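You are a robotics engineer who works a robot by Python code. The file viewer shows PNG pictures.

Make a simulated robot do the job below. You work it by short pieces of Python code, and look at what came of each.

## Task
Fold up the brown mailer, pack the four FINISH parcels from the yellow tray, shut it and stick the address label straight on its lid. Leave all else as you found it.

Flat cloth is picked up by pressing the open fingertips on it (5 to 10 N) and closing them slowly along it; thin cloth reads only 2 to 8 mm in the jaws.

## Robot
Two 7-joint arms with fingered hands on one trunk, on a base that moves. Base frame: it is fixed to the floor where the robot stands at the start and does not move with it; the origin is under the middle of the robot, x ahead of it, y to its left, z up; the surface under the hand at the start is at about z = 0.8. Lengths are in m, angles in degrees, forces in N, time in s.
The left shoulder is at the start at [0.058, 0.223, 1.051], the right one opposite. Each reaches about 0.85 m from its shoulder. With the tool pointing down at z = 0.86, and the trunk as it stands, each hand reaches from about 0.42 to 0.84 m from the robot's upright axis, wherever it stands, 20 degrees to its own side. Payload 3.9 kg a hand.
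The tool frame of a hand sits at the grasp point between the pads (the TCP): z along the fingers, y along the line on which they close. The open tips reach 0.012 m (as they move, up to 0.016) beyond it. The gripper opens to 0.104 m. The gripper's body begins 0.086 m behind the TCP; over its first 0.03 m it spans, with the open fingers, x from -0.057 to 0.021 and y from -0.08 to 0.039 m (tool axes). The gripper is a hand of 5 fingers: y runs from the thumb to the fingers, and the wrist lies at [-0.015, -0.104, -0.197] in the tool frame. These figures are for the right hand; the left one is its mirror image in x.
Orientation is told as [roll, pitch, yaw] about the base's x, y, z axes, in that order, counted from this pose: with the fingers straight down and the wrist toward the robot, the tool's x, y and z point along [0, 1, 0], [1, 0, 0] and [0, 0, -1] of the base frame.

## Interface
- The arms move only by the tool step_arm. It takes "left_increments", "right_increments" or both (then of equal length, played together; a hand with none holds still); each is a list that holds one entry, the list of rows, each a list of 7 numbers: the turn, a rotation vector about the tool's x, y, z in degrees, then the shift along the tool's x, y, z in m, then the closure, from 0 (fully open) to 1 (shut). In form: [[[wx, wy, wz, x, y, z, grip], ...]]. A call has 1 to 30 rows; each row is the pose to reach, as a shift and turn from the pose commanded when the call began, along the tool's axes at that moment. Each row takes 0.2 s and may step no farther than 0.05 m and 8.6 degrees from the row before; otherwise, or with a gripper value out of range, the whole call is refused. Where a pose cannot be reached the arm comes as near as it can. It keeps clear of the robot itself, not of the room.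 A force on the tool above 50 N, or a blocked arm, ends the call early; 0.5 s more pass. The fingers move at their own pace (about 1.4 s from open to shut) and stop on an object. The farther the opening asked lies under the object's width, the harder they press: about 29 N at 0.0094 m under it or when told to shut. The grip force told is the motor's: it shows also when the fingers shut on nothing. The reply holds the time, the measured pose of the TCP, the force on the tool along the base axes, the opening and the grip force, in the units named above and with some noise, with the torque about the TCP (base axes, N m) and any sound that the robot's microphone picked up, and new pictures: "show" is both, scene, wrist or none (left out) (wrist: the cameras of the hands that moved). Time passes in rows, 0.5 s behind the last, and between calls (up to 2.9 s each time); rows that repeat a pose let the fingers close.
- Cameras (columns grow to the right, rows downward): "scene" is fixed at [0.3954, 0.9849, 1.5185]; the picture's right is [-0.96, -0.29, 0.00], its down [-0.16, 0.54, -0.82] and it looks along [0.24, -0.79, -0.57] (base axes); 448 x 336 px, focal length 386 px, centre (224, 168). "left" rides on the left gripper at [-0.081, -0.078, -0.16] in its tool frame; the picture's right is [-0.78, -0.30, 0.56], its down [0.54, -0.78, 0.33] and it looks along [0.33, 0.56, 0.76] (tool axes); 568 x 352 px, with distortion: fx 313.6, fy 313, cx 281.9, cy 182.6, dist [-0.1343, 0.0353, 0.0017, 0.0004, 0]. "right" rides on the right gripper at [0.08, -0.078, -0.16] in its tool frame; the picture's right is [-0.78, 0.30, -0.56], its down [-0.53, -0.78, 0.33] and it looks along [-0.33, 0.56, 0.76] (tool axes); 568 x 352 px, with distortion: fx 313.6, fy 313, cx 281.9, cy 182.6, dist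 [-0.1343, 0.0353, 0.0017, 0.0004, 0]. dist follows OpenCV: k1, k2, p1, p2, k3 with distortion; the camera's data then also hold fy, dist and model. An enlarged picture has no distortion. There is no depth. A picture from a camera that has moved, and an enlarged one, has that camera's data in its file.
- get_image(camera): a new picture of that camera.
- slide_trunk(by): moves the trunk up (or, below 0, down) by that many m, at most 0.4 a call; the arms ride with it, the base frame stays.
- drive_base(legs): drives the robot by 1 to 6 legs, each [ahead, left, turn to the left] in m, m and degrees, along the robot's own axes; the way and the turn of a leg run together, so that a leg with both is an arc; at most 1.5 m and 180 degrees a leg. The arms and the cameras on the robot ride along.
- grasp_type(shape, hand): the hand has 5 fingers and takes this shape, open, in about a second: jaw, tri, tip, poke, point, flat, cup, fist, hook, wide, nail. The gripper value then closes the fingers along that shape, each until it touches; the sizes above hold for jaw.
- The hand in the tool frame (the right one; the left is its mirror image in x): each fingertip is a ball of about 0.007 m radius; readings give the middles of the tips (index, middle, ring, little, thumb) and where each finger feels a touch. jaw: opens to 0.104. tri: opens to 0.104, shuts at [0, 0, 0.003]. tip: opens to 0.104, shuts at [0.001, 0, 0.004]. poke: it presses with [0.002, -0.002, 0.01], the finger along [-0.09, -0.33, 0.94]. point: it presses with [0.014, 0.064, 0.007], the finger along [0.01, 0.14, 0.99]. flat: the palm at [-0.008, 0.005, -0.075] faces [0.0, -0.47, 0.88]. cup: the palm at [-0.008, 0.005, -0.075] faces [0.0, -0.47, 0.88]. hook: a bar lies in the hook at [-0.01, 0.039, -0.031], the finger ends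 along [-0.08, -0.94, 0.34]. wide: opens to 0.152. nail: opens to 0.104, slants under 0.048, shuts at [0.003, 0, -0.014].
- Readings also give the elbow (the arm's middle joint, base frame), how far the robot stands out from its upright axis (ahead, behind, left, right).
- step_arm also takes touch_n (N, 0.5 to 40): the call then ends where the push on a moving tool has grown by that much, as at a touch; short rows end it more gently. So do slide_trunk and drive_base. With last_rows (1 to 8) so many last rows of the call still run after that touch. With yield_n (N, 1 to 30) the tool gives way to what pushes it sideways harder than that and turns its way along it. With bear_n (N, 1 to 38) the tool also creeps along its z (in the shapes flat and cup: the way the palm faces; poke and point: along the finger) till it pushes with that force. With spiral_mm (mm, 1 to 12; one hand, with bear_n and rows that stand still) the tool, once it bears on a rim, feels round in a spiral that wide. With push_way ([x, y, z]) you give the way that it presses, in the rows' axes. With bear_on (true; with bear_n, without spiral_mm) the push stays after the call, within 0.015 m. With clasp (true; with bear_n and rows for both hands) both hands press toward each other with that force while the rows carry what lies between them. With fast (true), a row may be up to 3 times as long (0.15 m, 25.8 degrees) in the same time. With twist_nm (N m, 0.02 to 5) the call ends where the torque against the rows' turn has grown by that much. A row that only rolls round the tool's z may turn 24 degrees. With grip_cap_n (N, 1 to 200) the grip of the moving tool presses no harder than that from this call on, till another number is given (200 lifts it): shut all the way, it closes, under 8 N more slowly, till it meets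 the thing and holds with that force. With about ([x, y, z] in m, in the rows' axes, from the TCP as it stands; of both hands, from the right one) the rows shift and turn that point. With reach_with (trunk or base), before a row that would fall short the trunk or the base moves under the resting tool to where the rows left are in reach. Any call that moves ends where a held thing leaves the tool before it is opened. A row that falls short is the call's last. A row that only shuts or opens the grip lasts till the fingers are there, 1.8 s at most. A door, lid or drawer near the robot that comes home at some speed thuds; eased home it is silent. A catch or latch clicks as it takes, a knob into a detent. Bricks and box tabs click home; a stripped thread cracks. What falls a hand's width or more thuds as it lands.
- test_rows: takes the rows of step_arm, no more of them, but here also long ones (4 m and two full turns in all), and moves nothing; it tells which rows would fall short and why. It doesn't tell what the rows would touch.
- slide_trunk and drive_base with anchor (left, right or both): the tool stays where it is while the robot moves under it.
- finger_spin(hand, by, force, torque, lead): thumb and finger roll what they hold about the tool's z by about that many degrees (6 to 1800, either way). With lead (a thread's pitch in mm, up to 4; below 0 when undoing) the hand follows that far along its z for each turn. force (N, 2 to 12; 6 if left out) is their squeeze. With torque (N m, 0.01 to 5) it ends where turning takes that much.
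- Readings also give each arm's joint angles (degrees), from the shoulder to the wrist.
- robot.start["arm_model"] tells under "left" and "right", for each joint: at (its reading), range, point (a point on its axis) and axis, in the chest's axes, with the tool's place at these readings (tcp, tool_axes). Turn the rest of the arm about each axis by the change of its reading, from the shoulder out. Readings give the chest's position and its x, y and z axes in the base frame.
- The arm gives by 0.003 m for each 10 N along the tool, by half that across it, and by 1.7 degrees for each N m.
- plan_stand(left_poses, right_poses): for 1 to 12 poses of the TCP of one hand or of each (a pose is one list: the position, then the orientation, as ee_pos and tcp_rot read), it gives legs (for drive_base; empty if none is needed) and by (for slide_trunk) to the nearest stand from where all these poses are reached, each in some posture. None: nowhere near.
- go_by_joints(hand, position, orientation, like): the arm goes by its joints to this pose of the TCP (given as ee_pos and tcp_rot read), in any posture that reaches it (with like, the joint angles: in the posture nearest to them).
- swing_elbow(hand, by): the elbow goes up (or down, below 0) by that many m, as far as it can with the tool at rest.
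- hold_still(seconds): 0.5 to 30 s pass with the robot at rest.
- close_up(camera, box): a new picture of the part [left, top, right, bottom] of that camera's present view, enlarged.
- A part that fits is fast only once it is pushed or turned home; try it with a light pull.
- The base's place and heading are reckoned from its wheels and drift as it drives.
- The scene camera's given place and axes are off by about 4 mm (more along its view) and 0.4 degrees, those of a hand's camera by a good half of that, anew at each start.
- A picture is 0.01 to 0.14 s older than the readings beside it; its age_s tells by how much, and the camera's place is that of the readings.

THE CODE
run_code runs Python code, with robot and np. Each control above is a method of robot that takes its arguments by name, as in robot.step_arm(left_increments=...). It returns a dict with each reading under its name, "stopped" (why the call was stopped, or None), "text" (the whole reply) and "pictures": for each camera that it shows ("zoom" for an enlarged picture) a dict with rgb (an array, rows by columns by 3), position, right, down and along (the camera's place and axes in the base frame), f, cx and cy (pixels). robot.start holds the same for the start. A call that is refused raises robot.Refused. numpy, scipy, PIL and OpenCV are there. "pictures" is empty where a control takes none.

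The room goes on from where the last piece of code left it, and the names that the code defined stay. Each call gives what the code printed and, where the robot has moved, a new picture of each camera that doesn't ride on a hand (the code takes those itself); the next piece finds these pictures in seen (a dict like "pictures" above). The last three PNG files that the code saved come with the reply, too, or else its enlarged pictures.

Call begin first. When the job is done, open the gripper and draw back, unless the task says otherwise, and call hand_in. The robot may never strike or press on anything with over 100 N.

Request:
begin()

```text
The code runs in /workdir/runs/start0.
clock: 0.0
left_ee_pos: [0.3476, 0.4529, 1.0677]
left_tcp_rot: [-0.1, 0.1, 0.0]
left_wrist_force: [0.1, 0.1, -0.4]
left_torque: [-0.01, 0.0, -0.01]
left_opening: 0.1035
left_grasp_force: 0.1
left_shape: jaw
left_fingertips: [[-0.0062, 0.0581, 0.0033], [0.011, 0.0588, 0.004], [0.0276, 0.0607, -0.0003], [0.0425, 0.057, -0.0196], [0.0003, -0.0587, 0.0014]]
left_joint angles: [18.1, 83.1, 44.8, 114.9, 91.2, -107.2, 20.9]
left_elbow: [0.0732, 0.5493, 1.0297]
right_ee_pos: [0.4355, 0.0393, 1.0895]
right_tcp_rot: [-0.1, 0.1, 0.0]
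right_wrist_force: [0.7, 0.3, 0.3]
right_torque: [-0.03, 0.02, 0.01]
right_opening: 0.1035
right_grasp_force: 0.1
right_shape: jaw
right_fingertips: [[0.0061, 0.058, 0.0034], [-0.0112, 0.0588, 0.0036], [-0.0277, 0.059, 0.0001], [-0.0428, 0.0566, -0.0194], [0.0, -0.0586, 0.0015]]
right_joint angles: [122.1, 9.8, -68.9, 99.9, -101.6, 110.2, -94.7]
right_elbow: [0.3564, -0.2623, 1.1816]
trunk travel left (down, up): [-0.175, 0.216]
robot x, y, heading: [0.0022, -0.0, 0.4]
stands out: [0.511, 0.424, 0.617, 0.319]
chest position: [0.0193, 0.002, 1.0573]
chest axes: [[0.9859, -0.0004, -0.1675], [0.0, 1.0, -0.0022], [0.1675, 0.0022, 0.9859]]
at 0 s; pictures: scene
```

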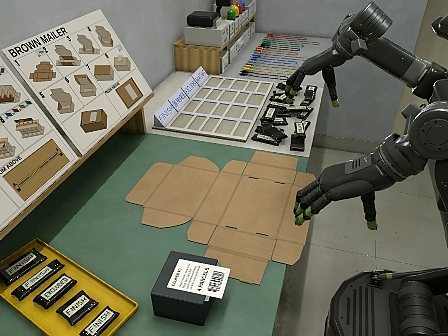

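```python
from PIL import Image
import cv2, json
def save(rgb,name,scale=1):
    im=Image.fromarray(rgb.astype(np.uint8))
    if scale!=1: im=im.resize((int(im.width*scale),int(im.height*scale)),Image.LANCZOS)
    im.save(name)
print(robot.start.keys())
print(robot.start['arm_model'])
r=robot.close_up(camera='scene',box=[0,0,150,112]); print(r['text']); save(r['pictures']['zoom']['rgb'],'a.png',2)
print(r['pictures']['zoom']['rgb'].shape)
r=robot.close_up(camera='scene',box=[0,100,150,212]); save(r['pictures']['zoom']['rgb'],'b.png',2)
r=robot.close_up(camera='scene',box=[110,135,330,300]); save(r['pictures']['zoom']['rgb'],'c.png',2)
```

```text
dict_keys(['stopped', 'text', 'clock', 'left_ee_pos', 'left_tcp_rot', 'left_wrist_force', 'left_torque', 'left_opening', 'left_grasp_force', 'left_shape', 'left_fingertips', 'left_joint angles', 'left_elbow', 'right_ee_pos', 'right_tcp_rot', 'right_wrist_force', 'right_torque', 'right_opening', 'right_grasp_force', 'right_shape', 'right_fingertips', 'right_joint angles', 'right_elbow', 'trunk travel left (down, up)', 'robot x, y, heading', 'stands out', 'chest position', 'chest axes', 'pictures', 'arm_model'])
{'left': {'at': [18.11, 83.12, 44.8, 114.93, 91.22, -107.19, 20.9], 'range': [[-66.0, 170.0], [-23.0, 147.0], [-147.0, 147.0], [2.0, 144.0], [-164.0, 164.0], [-115.0, 115.0], [-172.0, 172.0]], 'point': [[0.0388, 0.1512, 0.0008], [0.0388, 0.2207, 0.001], [0.0424, 0.3183, -0.01], [0.06, 0.5477, -0.0179], [0.1031, 0.5332, 0.0699], [0.1849, 0.4625, 0.2448], [0.2249, 0.4627, 0.207]], 'axis': [[0.0004, -1.0, -0.0022], [0.9501, -0.0003, 0.3118], [-0.037, -0.9931, 0.1117], [0.8892, -0.0837, -0.4498], [-0.3979, 0.3435, -0.8507], [-0.2446, -0.9334, -0.2625], [-0.7271, -0.0026, 0.6865]], 'slides': [False, False, False, False, False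, False, False], 'tcp': [0.3209, 0.4482, 0.0678], 'tool_axes': [[-0.0003, 1.0, 0.0034], [0.9859, -0.0002, 0.1675], [0.1675, 0.0034, -0.9859]]}, 'right': {'at': [122.12, 9.83, -68.91, 99.86, -101.62, 110.2, -94.68], 'range': [[-66.0, 170.0], [-23.0, 147.0], [-147.0, 147.0], [2.0, 144.0], [-164.0, 164.0], [-115.0, 115.0], [-172.0, 172.0]], 'point': [[0.0389, -0.1559, 0.0002], [0.039, -0.2254, 0.0], [0.1209, -0.2422, 0.0515], [0.3111, -0.2632, 0.1796], [0.308, -0.1731, 0.2199], [0.2671, 0.019, 0.2808], [0.3071, 0.0192, 0.243]], 'axis': [[0.0004, -1.0, -0.0022], [0.5325, 0.002, -0.8464], [0.834, -0.1716, 0.5243], [-0.5487, -0.3565, 0.7562], [-0.1991, 0.9342, 0.2959], [-0.6848, 0.0834, -0.724], [0.7267, 0.0029, -0.687]], 'slides': [False, False, False, False, False, False, False], 'tcp': [0.403, 0.0347, 0.1038], 'tool_axes': [[-0.0009, 1.0, 0.0032], [0.986, 0.0003, 0.1669], [0.1669, 0.0033, -0.986]]}}
2.99 times; it has an f, cx and cy of its own
(336, 448, 3)
at 0 s; pictures: a.png, b.png, c.png
```

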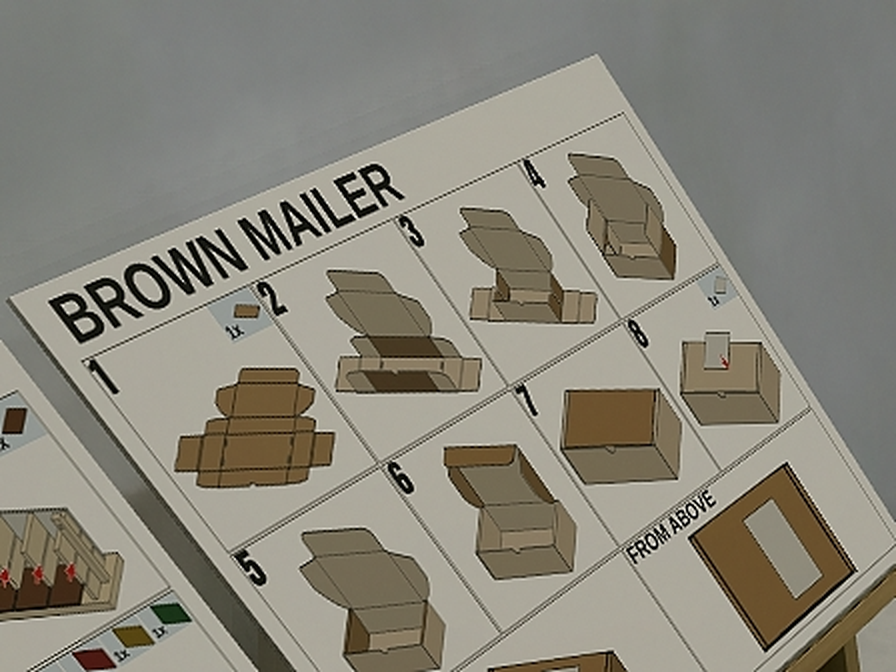

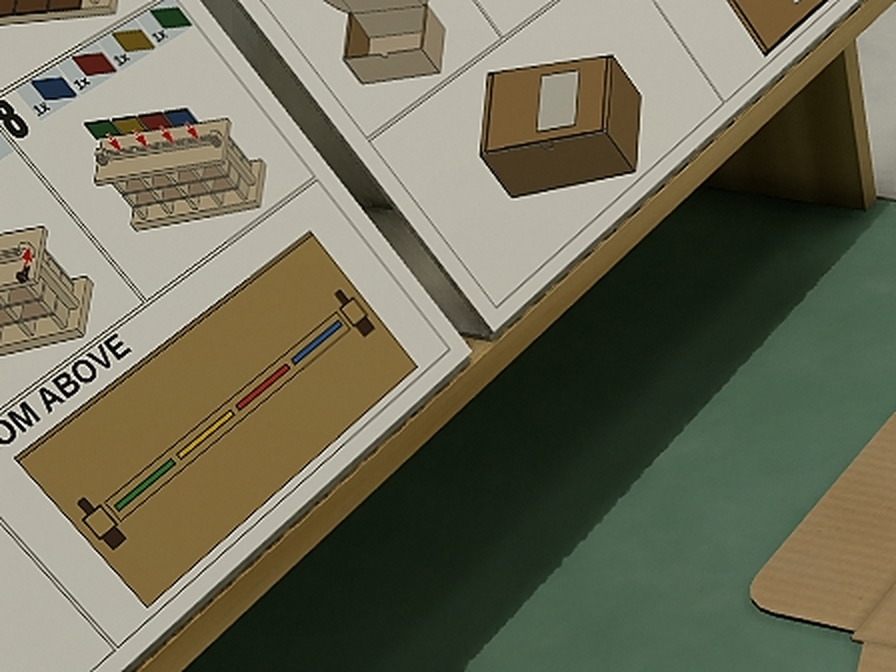

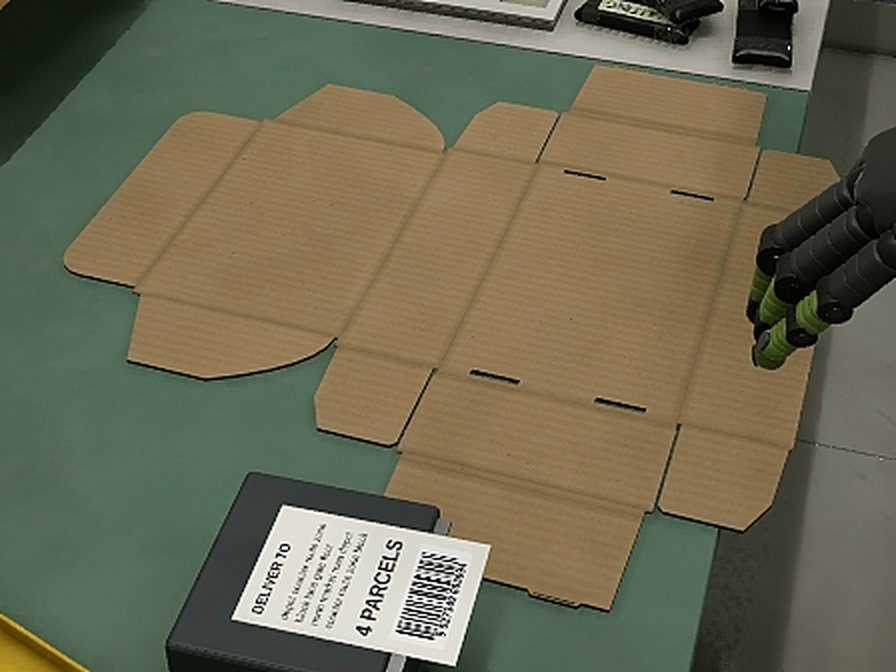

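```python
def cu(box,name,cam='scene',s=2):
    r=robot.close_up(camera=cam,box=box); p=r['pictures']['zoom']; save(p['rgb'],name,s); return p
cu([20,35,90,88],'a.png')
cu([70,15,140,68],'b.png')
cu([40,65,120,125],'c.png')
```

```text
at 0 s; pictures: a.png, b.png, c.png
```

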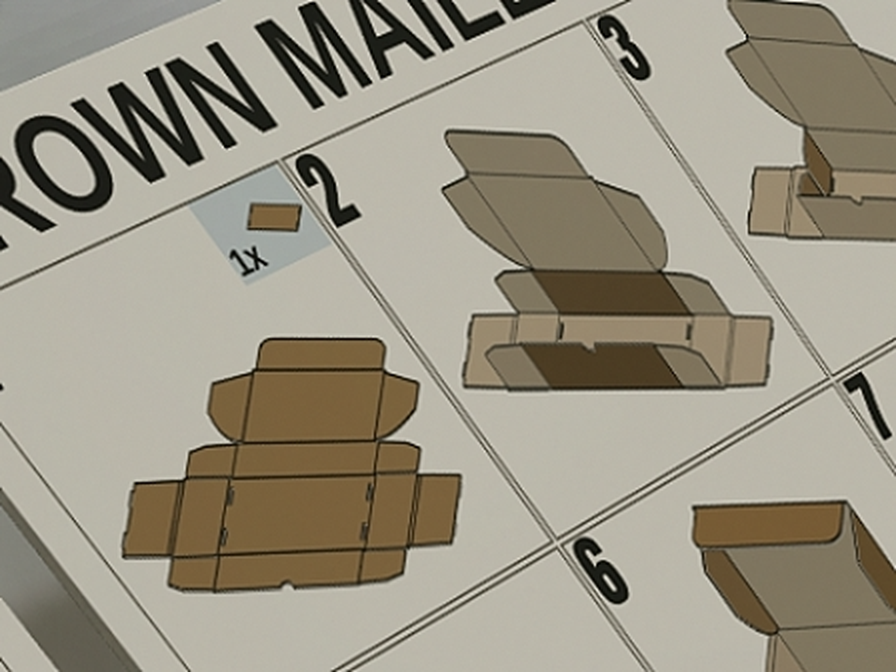

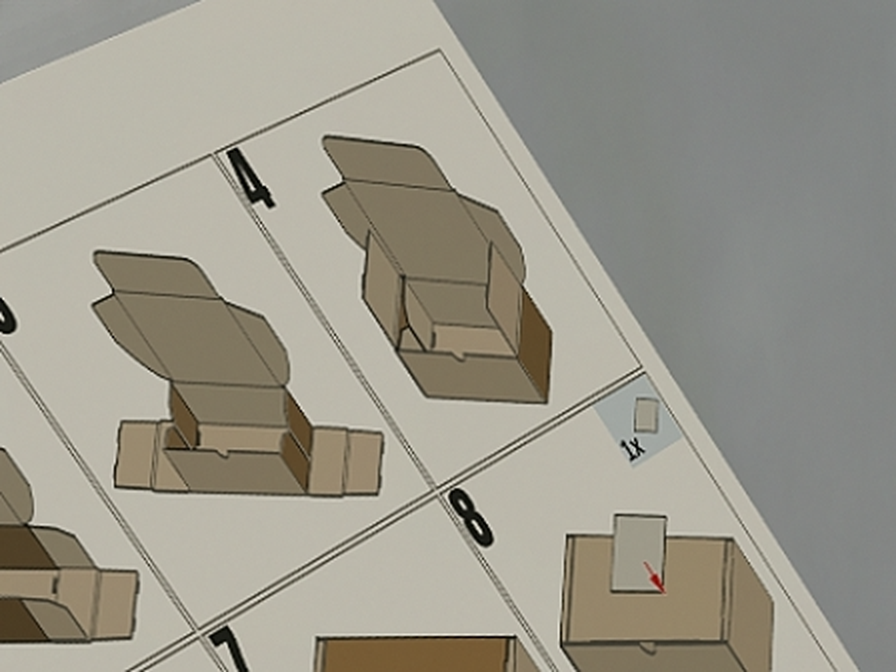

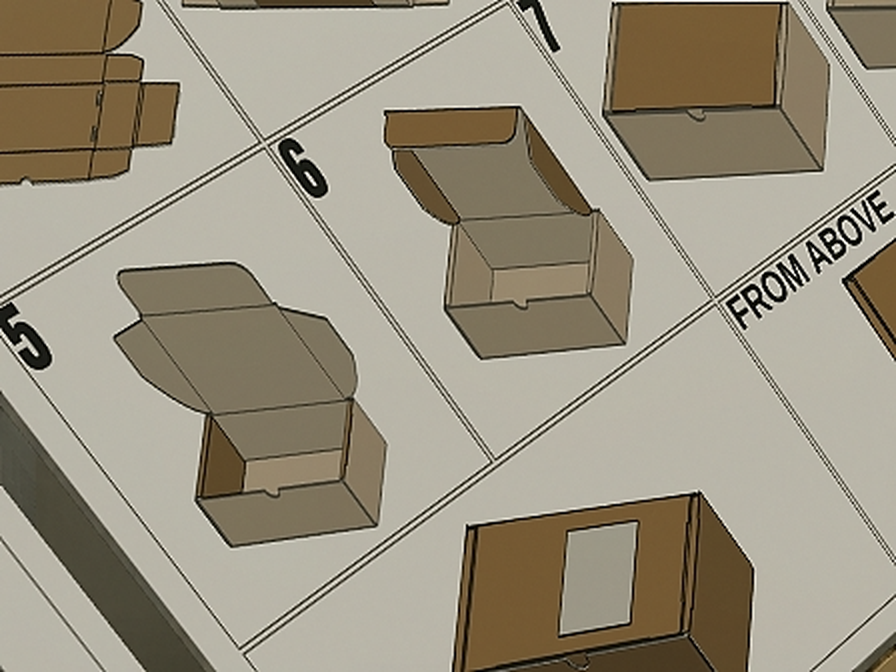

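```python
cu([0,230,142,336],'a.png')
def gi(cam,name=None,s=1.5):
    r=robot.get_image(camera=cam); p=r['pictures'][cam]
    if name: save(p['rgb'],name,s)
    return p
pl=gi('left','b.png'); pr=gi('right','c.png')
print({k:v for k,v in pl.items() if k!='rgb'})
print({k:v for k,v in robot.start['pictures']['scene'].items() if k!='rgb'})
```

```text
{'position': array([0.269 , 0.3725, 1.2257]), 'right': array([-0.2964, -0.7768, -0.5555]), 'down': array([-0.7776,  0.534 , -0.3319]), 'along': array([ 0.5545,  0.3336, -0.7624]), 'f': 313.6, 'cx': 281.9, 'cy': 182.6, 'fy': 313.0, 'dist': array([-0.1343,  0.0353,  0.0017,  0.0004,  0.    ]), 'model': 'radial', 'age_s': 0.047}
{'position': array([0.3954, 0.9849, 1.5185]), 'right': array([-0.9582, -0.286 ,  0.    ]), 'down': array([-0.1621,  0.5433, -0.8238]), 'along': array([ 0.2356, -0.7894, -0.5669]), 'f': 385.9, 'cx': 224.0, 'cy': 168.0, 'age_s': 0.099}
at 0 s; pictures: a.png, b.png, c.png
```

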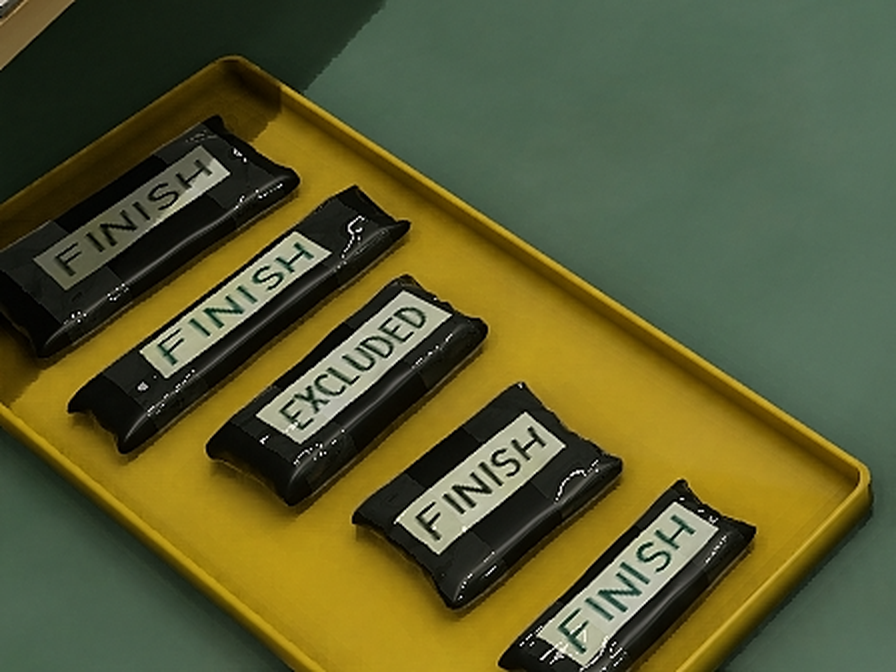

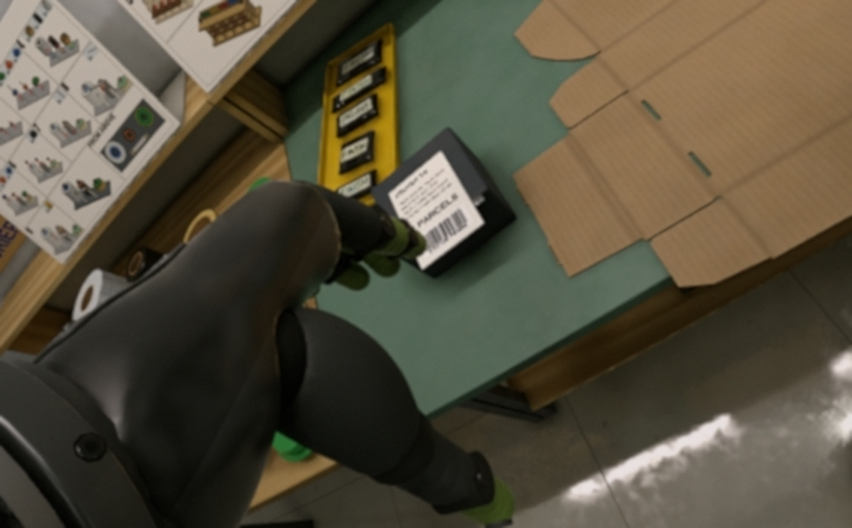

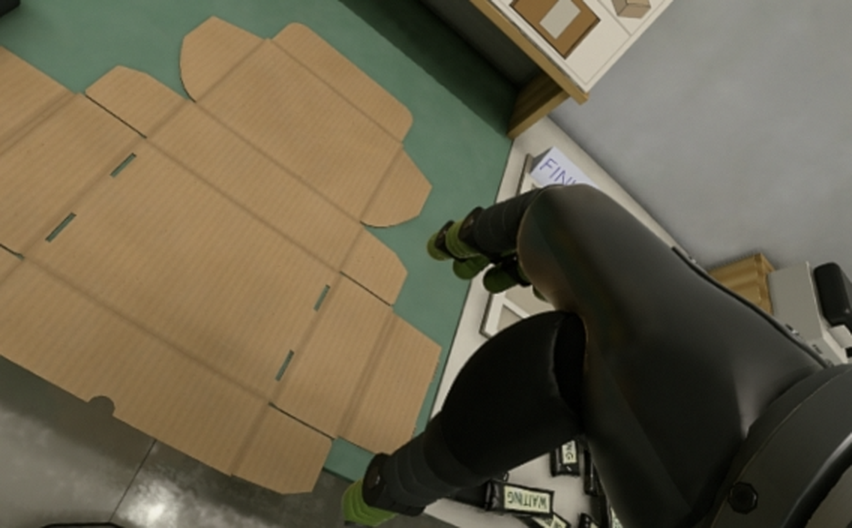

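```python
from scipy.spatial.transform import Rotation as Rot
def proj(p,P):
    P=np.asarray(P,float); d=P-p['position']
    z=d@p['along']; x=d@p['right']/z; y=d@p['down']/z
    if 'dist' in p and p['dist'] is not None:
        k1,k2,p1,p2,k3=p['dist']; r2=x*x+y*y; f=1+k1*r2+k2*r2*r2+k3*r2**3
        x,y=x*f+2*p1*x*y+p2*(r2+2*x*x), y*f+p1*(r2+2*y*y)+2*p2*x*y
    return np.stack([p['f']*x+p['cx'],p.get('fy',p['f'])*y+p['cy']],-1)
def ray(p,u,v):
    x=(u-p['cx'])/p['f']; y=(v-p['cy'])/p.get('fy',p['f'])
    if 'dist' in p and p['dist'] is not None:
        q=cv2.undistortPointsIter(np.array([[[x,y]]],float),np.eye(3),np.array(p['dist'],float),None,None,(3,50,1e-9))[0,0]; x,y=q
    d=p['along']+x*p['right']+y*p['down']; return d/np.linalg.norm(d)
def bp(p,u,v,z=0.8,s=1):
    d=ray(p,(u+.5)/s-.5,(v+.5)/s-.5); return p['position']+d*(z-p['position'][2])/d[2]
def tri(obs):
    A=np.zeros((3,3));b=np.zeros(3)
    for p,u,v,s in obs:
        d=ray(p,(u+.5)/s-.5,(v+.5)/s-.5); M=np.eye(3)-np.outer(d,d); A+=M; b+=M@p['position']
    X=np.linalg.solve(A,b)
    err=[np.linalg.norm(np.cross(X-p['position'],ray(p,(u+.5)/s-.5,(v+.5)/s-.5))) for p,u,v,s in obs]
    return X.round(4),np.round(err,4)
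def ortho(p,name,z=0.8,xr=(0.3,0.95),yr=(-0.3,0.55),res=0.0008,grid=0.05):
    xs=np.arange(xr[1],xr[0],-res); ys=np.arange(yr[1],yr[0],-res)
    X,Y=np.meshgrid(xs,ys,indexing='ij'); P=np.stack([X,Y,np.full_like(X,z)],-1)
    uv=proj(p,P).astype(np.float32)
    im=cv2.remap(p['rgb'].astype(np.uint8),uv[...,0],uv[...,1],cv2.INTER_CUBIC)
    im=np.ascontiguousarray(im); ov=im.copy()
    for x in np.arange(np.ceil(xr[0]/grid)*grid,xr[1],grid):
        i=int(round((xr[1]-x)/res)); cv2.line(ov,(0,i),(im.shape[1],i),(0,255,255),1); cv2.putText(im,'%.2f'%x,(2,i-2),0,0.4,(255,255,0),1);cv2.putText(ov,'%.2f'%x,(2,i-2),0,0.4,(255,255,0),1)
    for y in np.arange(np.ceil(yr[0]/grid)*grid,yr[1],grid):
        j=int(round((yr[1]-y)/res)); cv2.line(ov,(j,0),(j,im.shape[0]),(0,255,255),1); cv2.putText(im,'%.2f'%y,(j+2,12),0,0.4,(255,255,0),1);cv2.putText(ov,'%.2f'%y,(j+2,12),0,0.4,(255,255,0),1)
    im=cv2.addWeighted(im,0.75,ov,0.25,0)
    save(im,name); return im
ps=cu([110,135,330,300],'c.png')
ortho(ps,'a.png',xr=(0.25,0.85),yr=(-0.25,0.55)); ortho(pr,'b.png',xr=(0.25,0.85),yr=(-0.25,0.55)); ortho(pl,'c.png',xr=(0.25,0.85),yr=(-0.05,0.75))
print(tri([(ps,495,377,2),(pr,123,165,1.5),(pl,652,110,1.5)]))
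print(tri([(ps,620,405,2),(pr,61,227,1.5),(pl,700,164,1.5)]))
print(tri([(ps,585,175,2),(pr,322,297,1.5)]))
print(tri([(ps,692,195,2),(pr,285,365,1.5)]))
```

```text
(array([0.5882, 0.2555, 0.8048]), array([0.0048, 0.0027, 0.0047]))
(array([0.5046, 0.2579, 0.8056]), array([0.0045, 0.0021, 0.0044]))
(array([0.5833, 0.0249, 0.809 ]), array([0.0029, 0.0029]))
(array([0.5   , 0.0274, 0.8099]), array([0.003, 0.003]))
at 0 s; pictures: a.png, b.png, c.png
```

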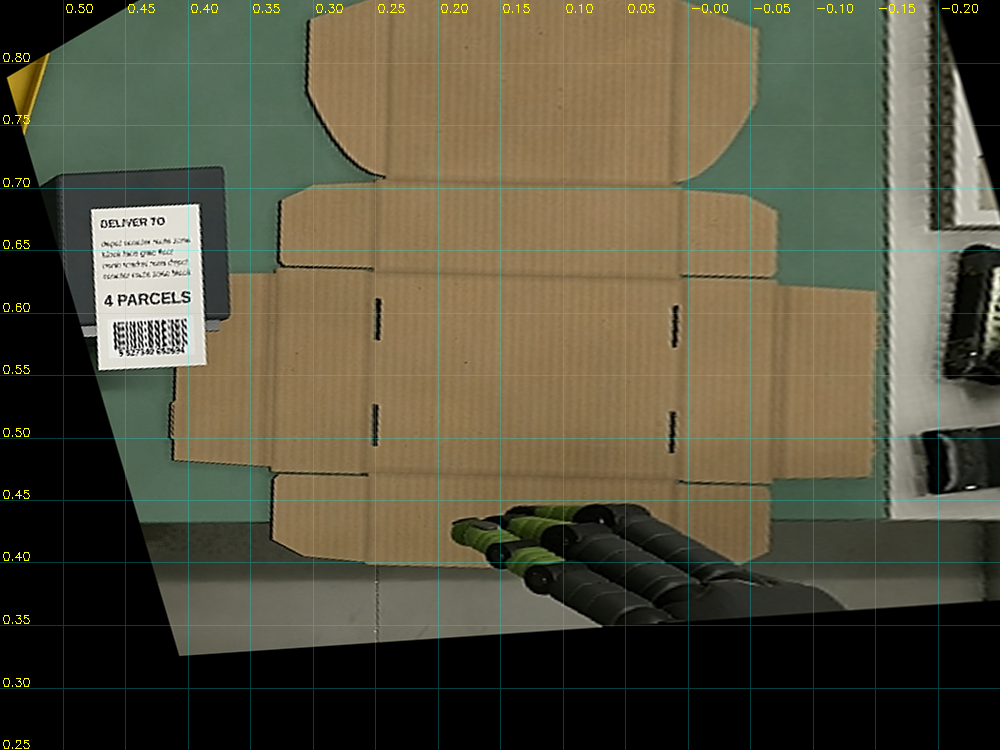

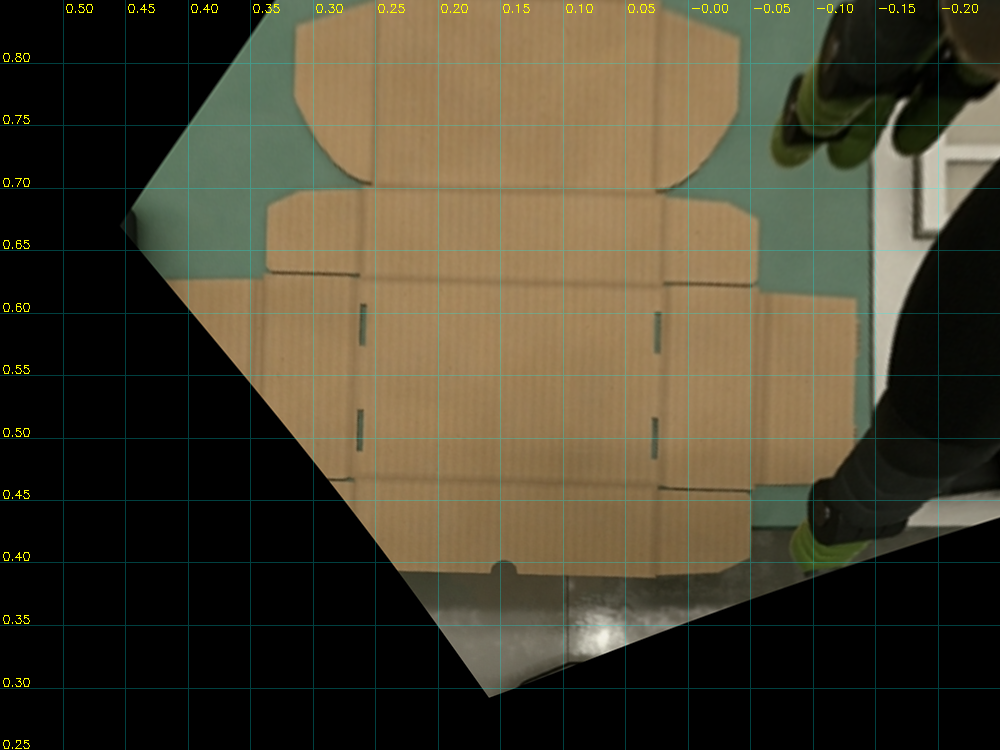

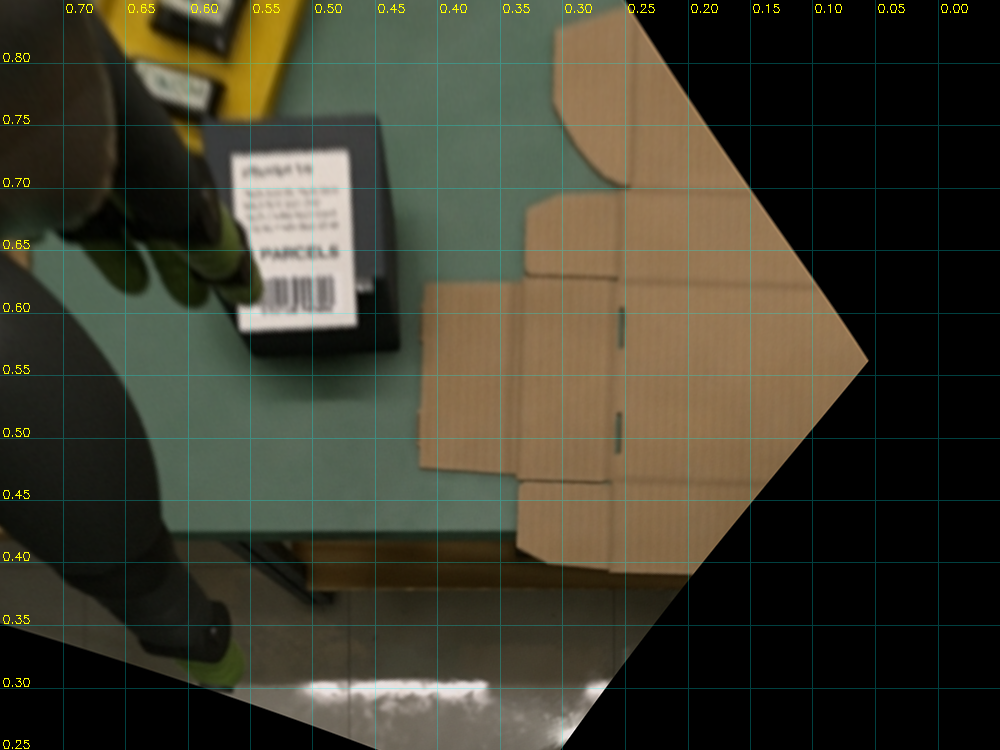

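```python
import time
R0=np.array([[0,1,0],[1,0,0],[0,0,-1.]])
def RM(rpy): return Rot.from_euler('xyz',rpy,degrees=True).as_matrix()@R0
def RPY(R): return Rot.from_matrix(R@R0.T).as_euler('xyz',degrees=True)
S=dict(robot.start)
def upd(r):
    for k,v in r.items():
        if k not in('pictures',): S[k]=v
    return r
def pose(h): return np.array(S[h+'_ee_pos'],float),RM(S[h+'_tcp_rot'])
G={'left':0.,'right':0.}
print(robot.start['text'])
cu([225,220,305,280],'a.png'); cu([115,180,195,240],'b.png'); 
cu([230,140,310,200],'c.png');
```

```text
clock: 0.0
left_ee_pos: [0.3476, 0.4529, 1.0677]
left_tcp_rot: [-0.1, 0.1, 0.0]
left_wrist_force: [0.1, 0.1, -0.4]
left_torque: [-0.01, 0.0, -0.01]
left_opening: 0.1035
left_grasp_force: 0.1
left_shape: jaw
left_fingertips: [[-0.0062, 0.0581, 0.0033], [0.011, 0.0588, 0.004], [0.0276, 0.0607, -0.0003], [0.0425, 0.057, -0.0196], [0.0003, -0.0587, 0.0014]]
left_joint angles: [18.1, 83.1, 44.8, 114.9, 91.2, -107.2, 20.9]
left_elbow: [0.0732, 0.5493, 1.0297]
right_ee_pos: [0.4355, 0.0393, 1.0895]
right_tcp_rot: [-0.1, 0.1, 0.0]
right_wrist_force: [0.7, 0.3, 0.3]
right_torque: [-0.03, 0.02, 0.01]
right_opening: 0.1035
right_grasp_force: 0.1
right_shape: jaw
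right_fingertips: [[0.0061, 0.058, 0.0034], [-0.0112, 0.0588, 0.0036], [-0.0277, 0.059, 0.0001], [-0.0428, 0.0566, -0.0194], [0.0, -0.0586, 0.0015]]
right_joint angles: [122.1, 9.8, -68.9, 99.9, -101.6, 110.2, -94.7]
right_elbow: [0.3564, -0.2623, 1.1816]
trunk travel left (down, up): [-0.175, 0.216]
robot x, y, heading: [0.0022, -0.0, 0.4]
stands out: [0.511, 0.424, 0.617, 0.319]
chest position: [0.0193, 0.002, 1.0573]
chest axes: [[0.9859, -0.0004, -0.1675], [0.0, 1.0, -0.0022], [0.1675, 0.0022, 0.9859]]
at 0 s; pictures: a.png, b.png, c.png
```

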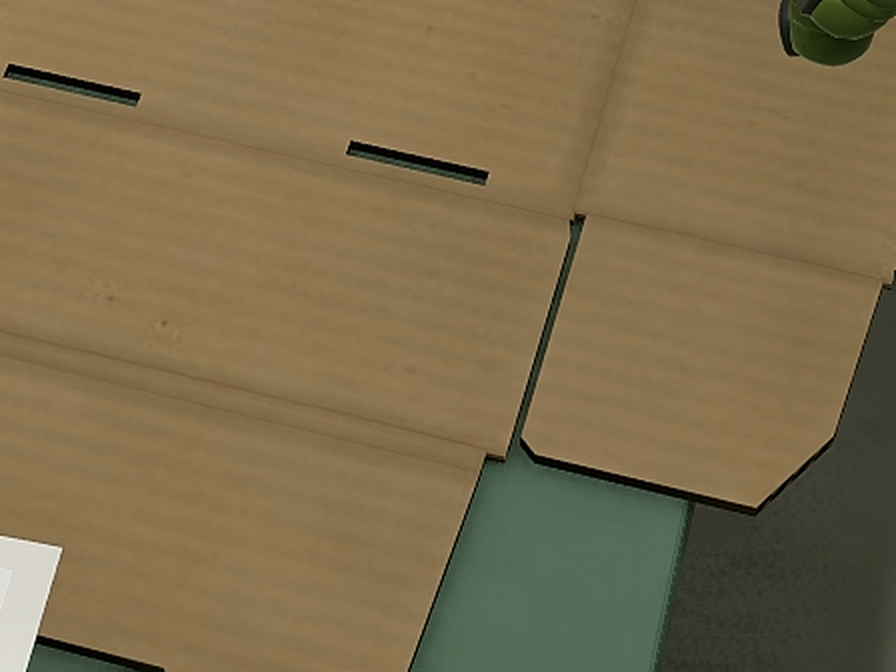

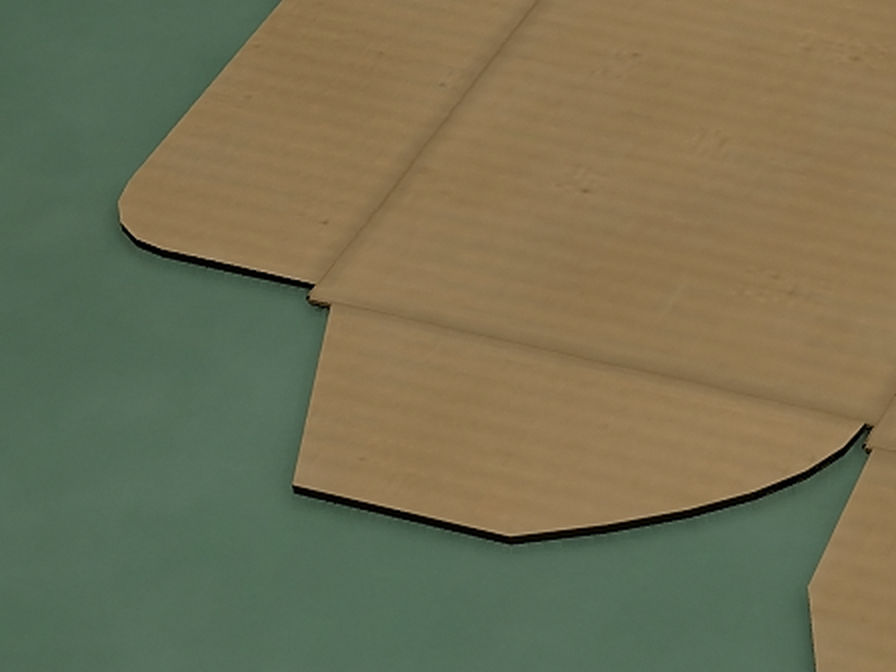

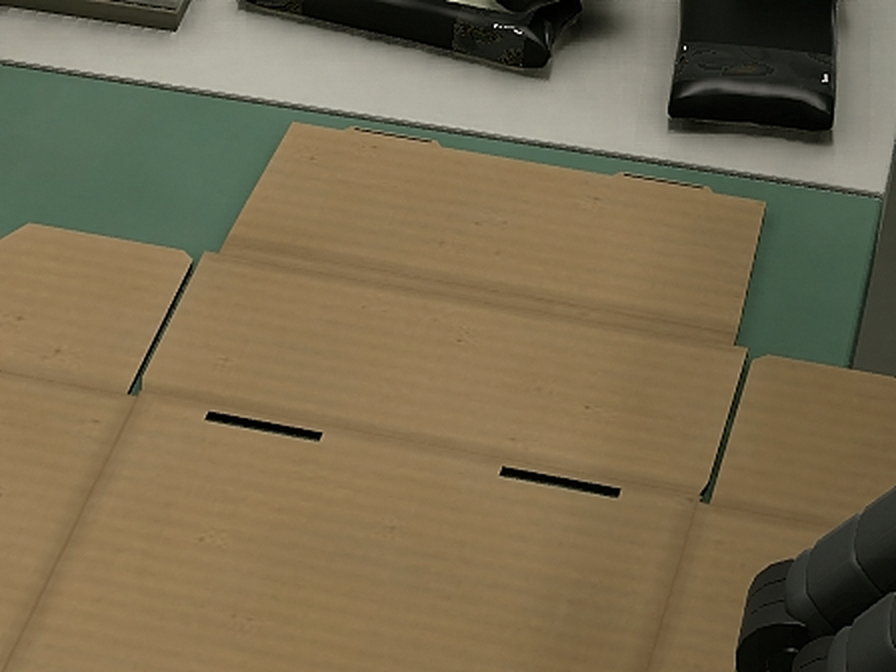

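```python
from scipy.spatial.transform import Slerp
CMD={h:pose(h) for h in('left','right')}
def sync(h): CMD[h]=pose(h)
def brief(r,hs=('left','right')):
    s='t=%.0f stop=%s'%(r['clock'],r['stopped'])
    for h in hs:
        s+='\n %s p=%s r=%s F=%s op=%.4f gf=%.1f'%(h[0].upper(),np.round(r[h+'_ee_pos'],4).tolist(),r[h+'_tcp_rot'],r[h+'_wrist_force'],r[h+'_opening'],r[h+'_grasp_force'])
    known=('clock','left_','right_','trunk travel','robot x','stands out','chest ')
    for l in r['text'].split('\n'):
        if not l.startswith(known) or 'touch' in l or 'mean' in l or 'feel' in l: s+='\n  | '+l
    print(s)
def asR(o):
    o=np.asarray(o,float); return o if o.shape==(3,3) else RM(o)
def seg(a,b,dp,dr,n=None):
    (p0,Ra,g0),(p1,Rb,g1)=a,b
    rv=Rot.from_matrix(Ra.T@Rb).as_rotvec()
    if n is None: n=max(1,int(np.ceil(np.linalg.norm(p1-p0)/dp-1e-9)),int(np.ceil(np.degrees(np.linalg.norm(rv))/dr-1e-9)))
    return [(p0+(p1-p0)*i/n,Ra@Rot.from_rotvec(rv*i/n).as_matrix(),g0+(g1-g0)*i/n) for i in range(1,n+1)]
def incs(h,rows):
    pc,Rc=CMD[h]
    return [[[float(x) for x in list(np.degrees(Rot.from_matrix(Rc.T@R).as_rotvec()))+list(Rc.T@(p-pc))+[min(1,max(0,g))]] for p,R,g in rows]]
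def run(rowsd,quiet=False,**kw):
    n=max(len(v) for v in rowsd.values())
    rowsd={h:v+[v[-1]]*(n-len(v)) for h,v in rowsd.items()}
    for i in range(0,n,30):
        a={h+'_increments':incs(h,v[i:i+30]) for h,v in rowsd.items()}
        r=upd(robot.step_arm(**a,**kw))
        bad=r['stopped'] or 'short' in r['text']
        for h,v in rowsd.items():
            p,R,g=v[i:i+30][-1]; G[h]=g
            pm,Rm=pose(h)
            if bad or 'bear_n' in kw or 'yield_n' in kw or 'reach_with' in kw: sync(h)
            else: CMD[h]=(np.array(p),R)
        if bad: break
    if not quiet or bad: brief(r,list(rowsd))
    return r
def rows_for(h,wps,dp=0.03,dr=7):
    cur=(CMD[h][0],CMD[h][1],G[h]); out=[]
    for w in wps:
        w=list(w)+[None]*(3-len(w))
        nx=(cur[0] if w[0] is None else np.array(w[0],float),cur[1] if w[1] is None else asR(w[1]),cur[2] if w[2] is None else w[2])
        out+=seg(cur,nx,dp,dr); cur=nx
    return out
def mv(h,p=None,o=None,g=None,dp=0.03,dr=7,hold=0,**kw):
    rows=rows_for(h,[(p,o,g)],dp,dr); rows+=[rows[-1]]*hold
    return run({h:rows},**kw)
def mvs(h,wps,dp=0.03,dr=7,hold=0,**kw):
    rows=rows_for(h,wps,dp,dr); rows+=[rows[-1]]*hold
    return run({h:rows},**kw)
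def rel(h,d,**kw): return mv(h,CMD[h][0]+np.array(d),**kw)
def shape(h,s):
    r=upd(robot.grasp_type(shape=s,hand=h)); G[h]=0.; return r
def test(h,wps):
    cur=(CMD[h][0],CMD[h][1],G[h]); rows=[(np.array(w[0],float),asR(w[1]),G[h]) for w in wps]
    r=robot.test_rows(**{h+'_increments':incs(h,rows)}); print(r['text']); return r
def tips(h):
    p,R=pose(h); return (p+np.array(S[h+'_fingertips'])@R.T).round(4)
def zoomat(P,name,w=60,cam='scene',s=2):
    p=robot.get_image(camera=cam)['pictures'][cam]; u,v=proj(p,P); H,W=p['rgb'].shape[:2]; h=w*H/W
    u=min(max(u,w/2),W-w/2); v=min(max(v,h/2),H-h/2)
    return cu([int(u-w/2),int(v-h/2),int(u+w/2),int(v+h/2)],name,cam,s)
ims=[]
for sh in ['nail','poke','point','flat','hook','tip']:
    r=shape('right',sh); print(sh,S['right_fingertips'],S['right_opening'])
    ims.append(zoomat(pose('right')[0]+[-0.02,0,0.05],'t.png',110)['rgb'])
save(np.vstack([np.hstack(ims[:3]),np.hstack(ims[3:])]),'a.png')
import os; os.remove('t.png')
print(r['text'])
```

```text
nail [[0.0003, 0.0575, 0.0031], [-0.0088, -0.0034, -0.0437], [-0.0246, -0.0075, -0.0501], [-0.0359, -0.0082, -0.0555], [0.0, -0.0586, 0.0015]] 0.1034
poke [[0.0016, 0.0112, 0.0059], [-0.0098, -0.0033, -0.0424], [-0.0256, -0.0076, -0.0517], [-0.0379, -0.0085, -0.0574], [0.0383, 0.0401, -0.0316]] 0.0
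point [[0.0133, 0.0595, 0.0019], [-0.0099, -0.0083, -0.0516], [-0.0241, -0.0104, -0.06], [-0.0381, -0.0098, -0.0615], [0.0188, 0.0339, -0.0268]] 0.0
flat [[0.012, 0.0912, -0.0178], [-0.0106, 0.1022, -0.0145], [-0.0328, 0.091, -0.0184], [-0.0561, 0.0663, -0.0275], [0.0418, 0.0577, -0.0483]] 0.0
hook [[0.0084, 0.0343, -0.0156], [-0.0105, 0.0386, -0.01], [-0.0292, 0.0351, -0.0133], [-0.0484, 0.0261, -0.0279], [0.048, 0.0504, -0.0433]] 0.0399
tip [[-0.0002, 0.058, 0.0024], [-0.0088, -0.0029, -0.0455], [-0.0252, -0.0061, -0.0518], [-0.037, -0.008, -0.0578], [0.0086, -0.0548, 0.003]] 0.0995
clock: 6.8
left_ee_pos: [0.3479, 0.4528, 1.0673]
left_tcp_rot: [-0.1, 0.1, 0.0]
left_wrist_force: [0.5, 0.4, -0.6]
left_torque: [-0.01, -0.01, 0.0]
left_opening: 0.1035
left_grasp_force: 0.1
left_shape: jaw
left_fingertips: [[-0.0062, 0.0581, 0.0033], [0.011, 0.0588, 0.004], [0.0276, 0.0607, -0.0003], [0.0425, 0.057, -0.0196], [0.0003, -0.0587, 0.0014]]
left_joint angles: [18.1, 83.1, 44.7, 114.9, 91.2, -107.1, 20.9]
left_elbow: [0.0732, 0.5493, 1.0297]
right_ee_pos: [0.4358, 0.0392, 1.0894]
right_tcp_rot: [-0.1, 0.1, 0.0]
right_wrist_force: [0.3, 0.6, -0.4]
right_torque: [-0.01, 0.02, -0.01]
right_opening: 0.0995
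right_grasp_force: 0.1
right_shape: tip
right_fingertips: [[-0.0002, 0.058, 0.0024], [-0.0088, -0.0029, -0.0455], [-0.0252, -0.0061, -0.0518], [-0.037, -0.008, -0.0578], [0.0086, -0.0548, 0.003]]
right_joint angles: [122.1, 9.8, -68.9, 99.8, -101.6, 110.2, -94.8]
right_elbow: [0.356, -0.2573, 1.1821]
trunk travel left (down, up): [-0.175, 0.216]
robot x, y, heading: [0.0022, -0.0, 0.4]
stands out: [0.503, 0.424, 0.617, 0.319]
chest position: [0.0193, 0.002, 1.0573]
chest axes: [[0.9859, -0.0004, -0.1674], [0.0, 1.0, -0.0022], [0.1674, 0.0022, 0.9859]]
at 7 s; pictures: scene, a.png
```

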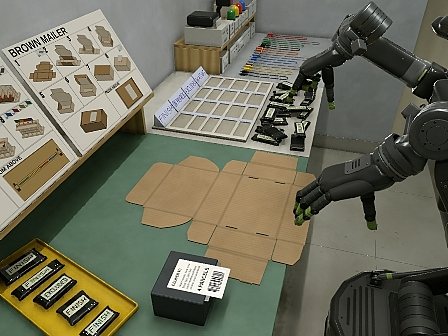

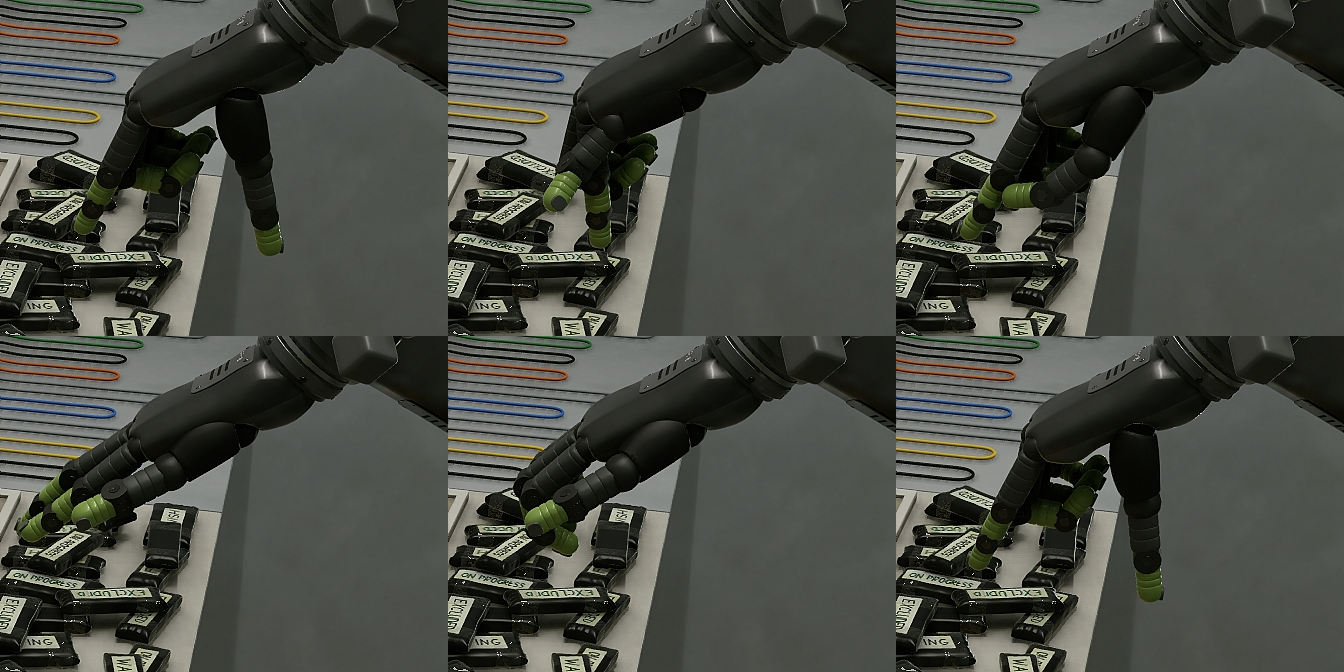

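```python
shape('right','jaw')
r=upd(robot.drive_base(legs=[[0,0.142,0]])); print(r['text'])
sync('left');sync('right')
ps0=robot.start['pictures']['scene']
ortho(ps0,'a.png',xr=(0.3,1.2),yr=(-0.3,0.9),res=0.0012,grid=0.1);
```

```text
clock: 9.8
left_ee_pos: [0.3489, 0.5952, 1.0653]
left_tcp_rot: [-0.1, 0.1, 0.0]
left_wrist_force: [0.1, 0.1, -0.6]
left_torque: [0.02, -0.01, -0.01]
left_opening: 0.1035
left_grasp_force: 0.1
left_shape: jaw
left_fingertips: [[-0.0062, 0.0581, 0.0033], [0.011, 0.0588, 0.004], [0.0276, 0.0607, -0.0003], [0.0425, 0.057, -0.0196], [0.0003, -0.0587, 0.0014]]
left_joint angles: [18.1, 83.3, 44.7, 114.9, 91.3, -107.1, 21.0]
left_elbow: [0.0777, 0.6923, 1.0266]
right_ee_pos: [0.4354, 0.1824, 1.0906]
right_tcp_rot: [-0.1, 0.1, 0.0]
right_wrist_force: [0.0, -0.7, -0.1]
right_torque: [0.01, 0.02, 0.0]
right_opening: 0.0959
right_grasp_force: 0.0
right_shape: jaw
right_fingertips: [[0.0064, 0.0563, 0.0023], [-0.0112, 0.0594, 0.0042], [-0.0266, 0.0602, 0.0012], [-0.0431, 0.0557, -0.0179], [0.0, -0.0594, 0.0009]]
right_joint angles: [122.1, 9.9, -68.9, 99.8, -101.6, 110.2, -94.8]
right_elbow: [0.3588, -0.1168, 1.1831]
trunk travel left (down, up): [-0.175, 0.216]
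robot x, y, heading: [0.0016, 0.1428, -0.2]
stands out: [0.512, 0.424, 0.617, 0.32]
chest position: [0.0212, 0.145, 1.057]
chest axes: [[0.9859, -0.0002, -0.1674], [-0.0001, 1.0, -0.0019], [0.1674, 0.0019, 0.9859]]
at 10 s; pictures: scene, a.png
```

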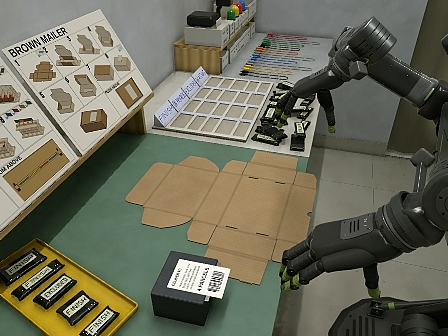

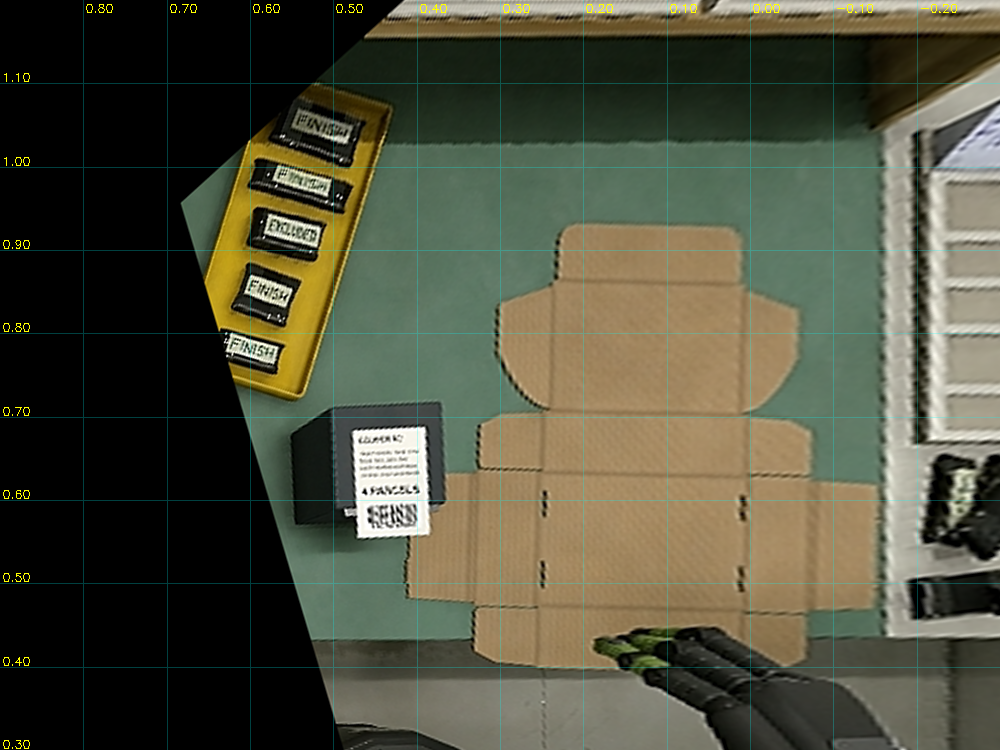

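```python
AM=robot.start['arm_model']
def fk(h,q):
    m=AM[h]; R=np.eye(3); t=np.zeros(3); pts=[];axs=[]
    for i in range(7):
        a=np.array(m['axis'][i]); a/=np.linalg.norm(a); p=np.array(m['point'][i])
        pts.append(R@p+t); axs.append(R@a)
        Ri=Rot.from_rotvec(a*np.radians(q[i]-m['at'][i])).as_matrix()
        t=t+R@(p-Ri@p); R=R@Ri
    C=np.array(S['chest axes']).T; c=np.array(S['chest position'])
    return C@(R@np.array(m['tcp'])+t)+c, C@R@np.array(m['tool_axes']).T, np.array(pts)@C.T+c, np.array(axs)@C.T
for h in('left','right'):
    p,R,pts,ax=fk(h,S[h+'_joint angles']); print(p,RPY(R),'\n',pts.round(3),'\n',((pts-p)@R).round(3)[-3:],(ax@R).round(3)[-1])
test('right',[([0.47,0.0,0.98],[0,0,10]),([0.455,0.07,0.81],[0,-25,10])])
test('left',[([0.55,0.30,0.98],[0,0,-50]),([0.58,0.21,0.81],[0,0,-70])])
```

```text
[0.34908339 0.59293877 1.0696011 ] [0.11285495 0.04944093 0.02424092] 
 [[0.06  0.296 1.051]
 [0.06  0.366 1.051]
 [0.061 0.463 1.04 ]
 [0.077 0.693 1.029]
 [0.135 0.678 1.108]
 [0.245 0.607 1.267]
 [0.278 0.608 1.223]] 
 [[ 0.085 -0.215 -0.039]
 [ 0.015 -0.104 -0.197]
 [ 0.015 -0.071 -0.153]] [-0.    -0.602 -0.799]
[0.43631606 0.17928961 1.09189735] [0.06594577 0.08736046 0.01620044] 
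 [[ 0.06  -0.011  1.051]
 [ 0.06  -0.08   1.051]
 [ 0.149 -0.097  1.088]
 [ 0.358 -0.118  1.182]
 [ 0.362 -0.028  1.223]
 [ 0.332  0.164  1.289]
 [ 0.365  0.164  1.245]] 
 [[-0.207 -0.075 -0.131]
 [-0.015 -0.104 -0.197]
 [-0.015 -0.071 -0.153]] [0.    0.602 0.799]
right hand would fall short: row 2 (row 2: joint 5 at its end (1 is at the shoulder); short by 0.019 m and 3.0 degrees; another posture of the arm reaches the last pose; with reach_with the robot looks for a place from which the rows are in reach)
right fingertips at the last pose, as now bent (base frame): [[0.506, 0.084, 0.832], [0.511, 0.068, 0.832], [0.513, 0.052, 0.835], [0.505, 0.034, 0.851], [0.402, 0.06, 0.785]]
left hand would fall short: row 2 (row 2: joint 1, 2 at its end (1 is at the shoulder); short by 0.031 m and 3.0 degrees; another posture of the arm reaches the last pose; with reach_with the robot looks for a place from which the rows are in reach)
left fingertips at the last pose, as now bent (base frame): [[0.593, 0.153, 0.81], [0.609, 0.158, 0.809], [0.626, 0.163, 0.813], [0.639, 0.171, 0.832], [0.559, 0.265, 0.811]]
at 12 s; pictures: scene
```

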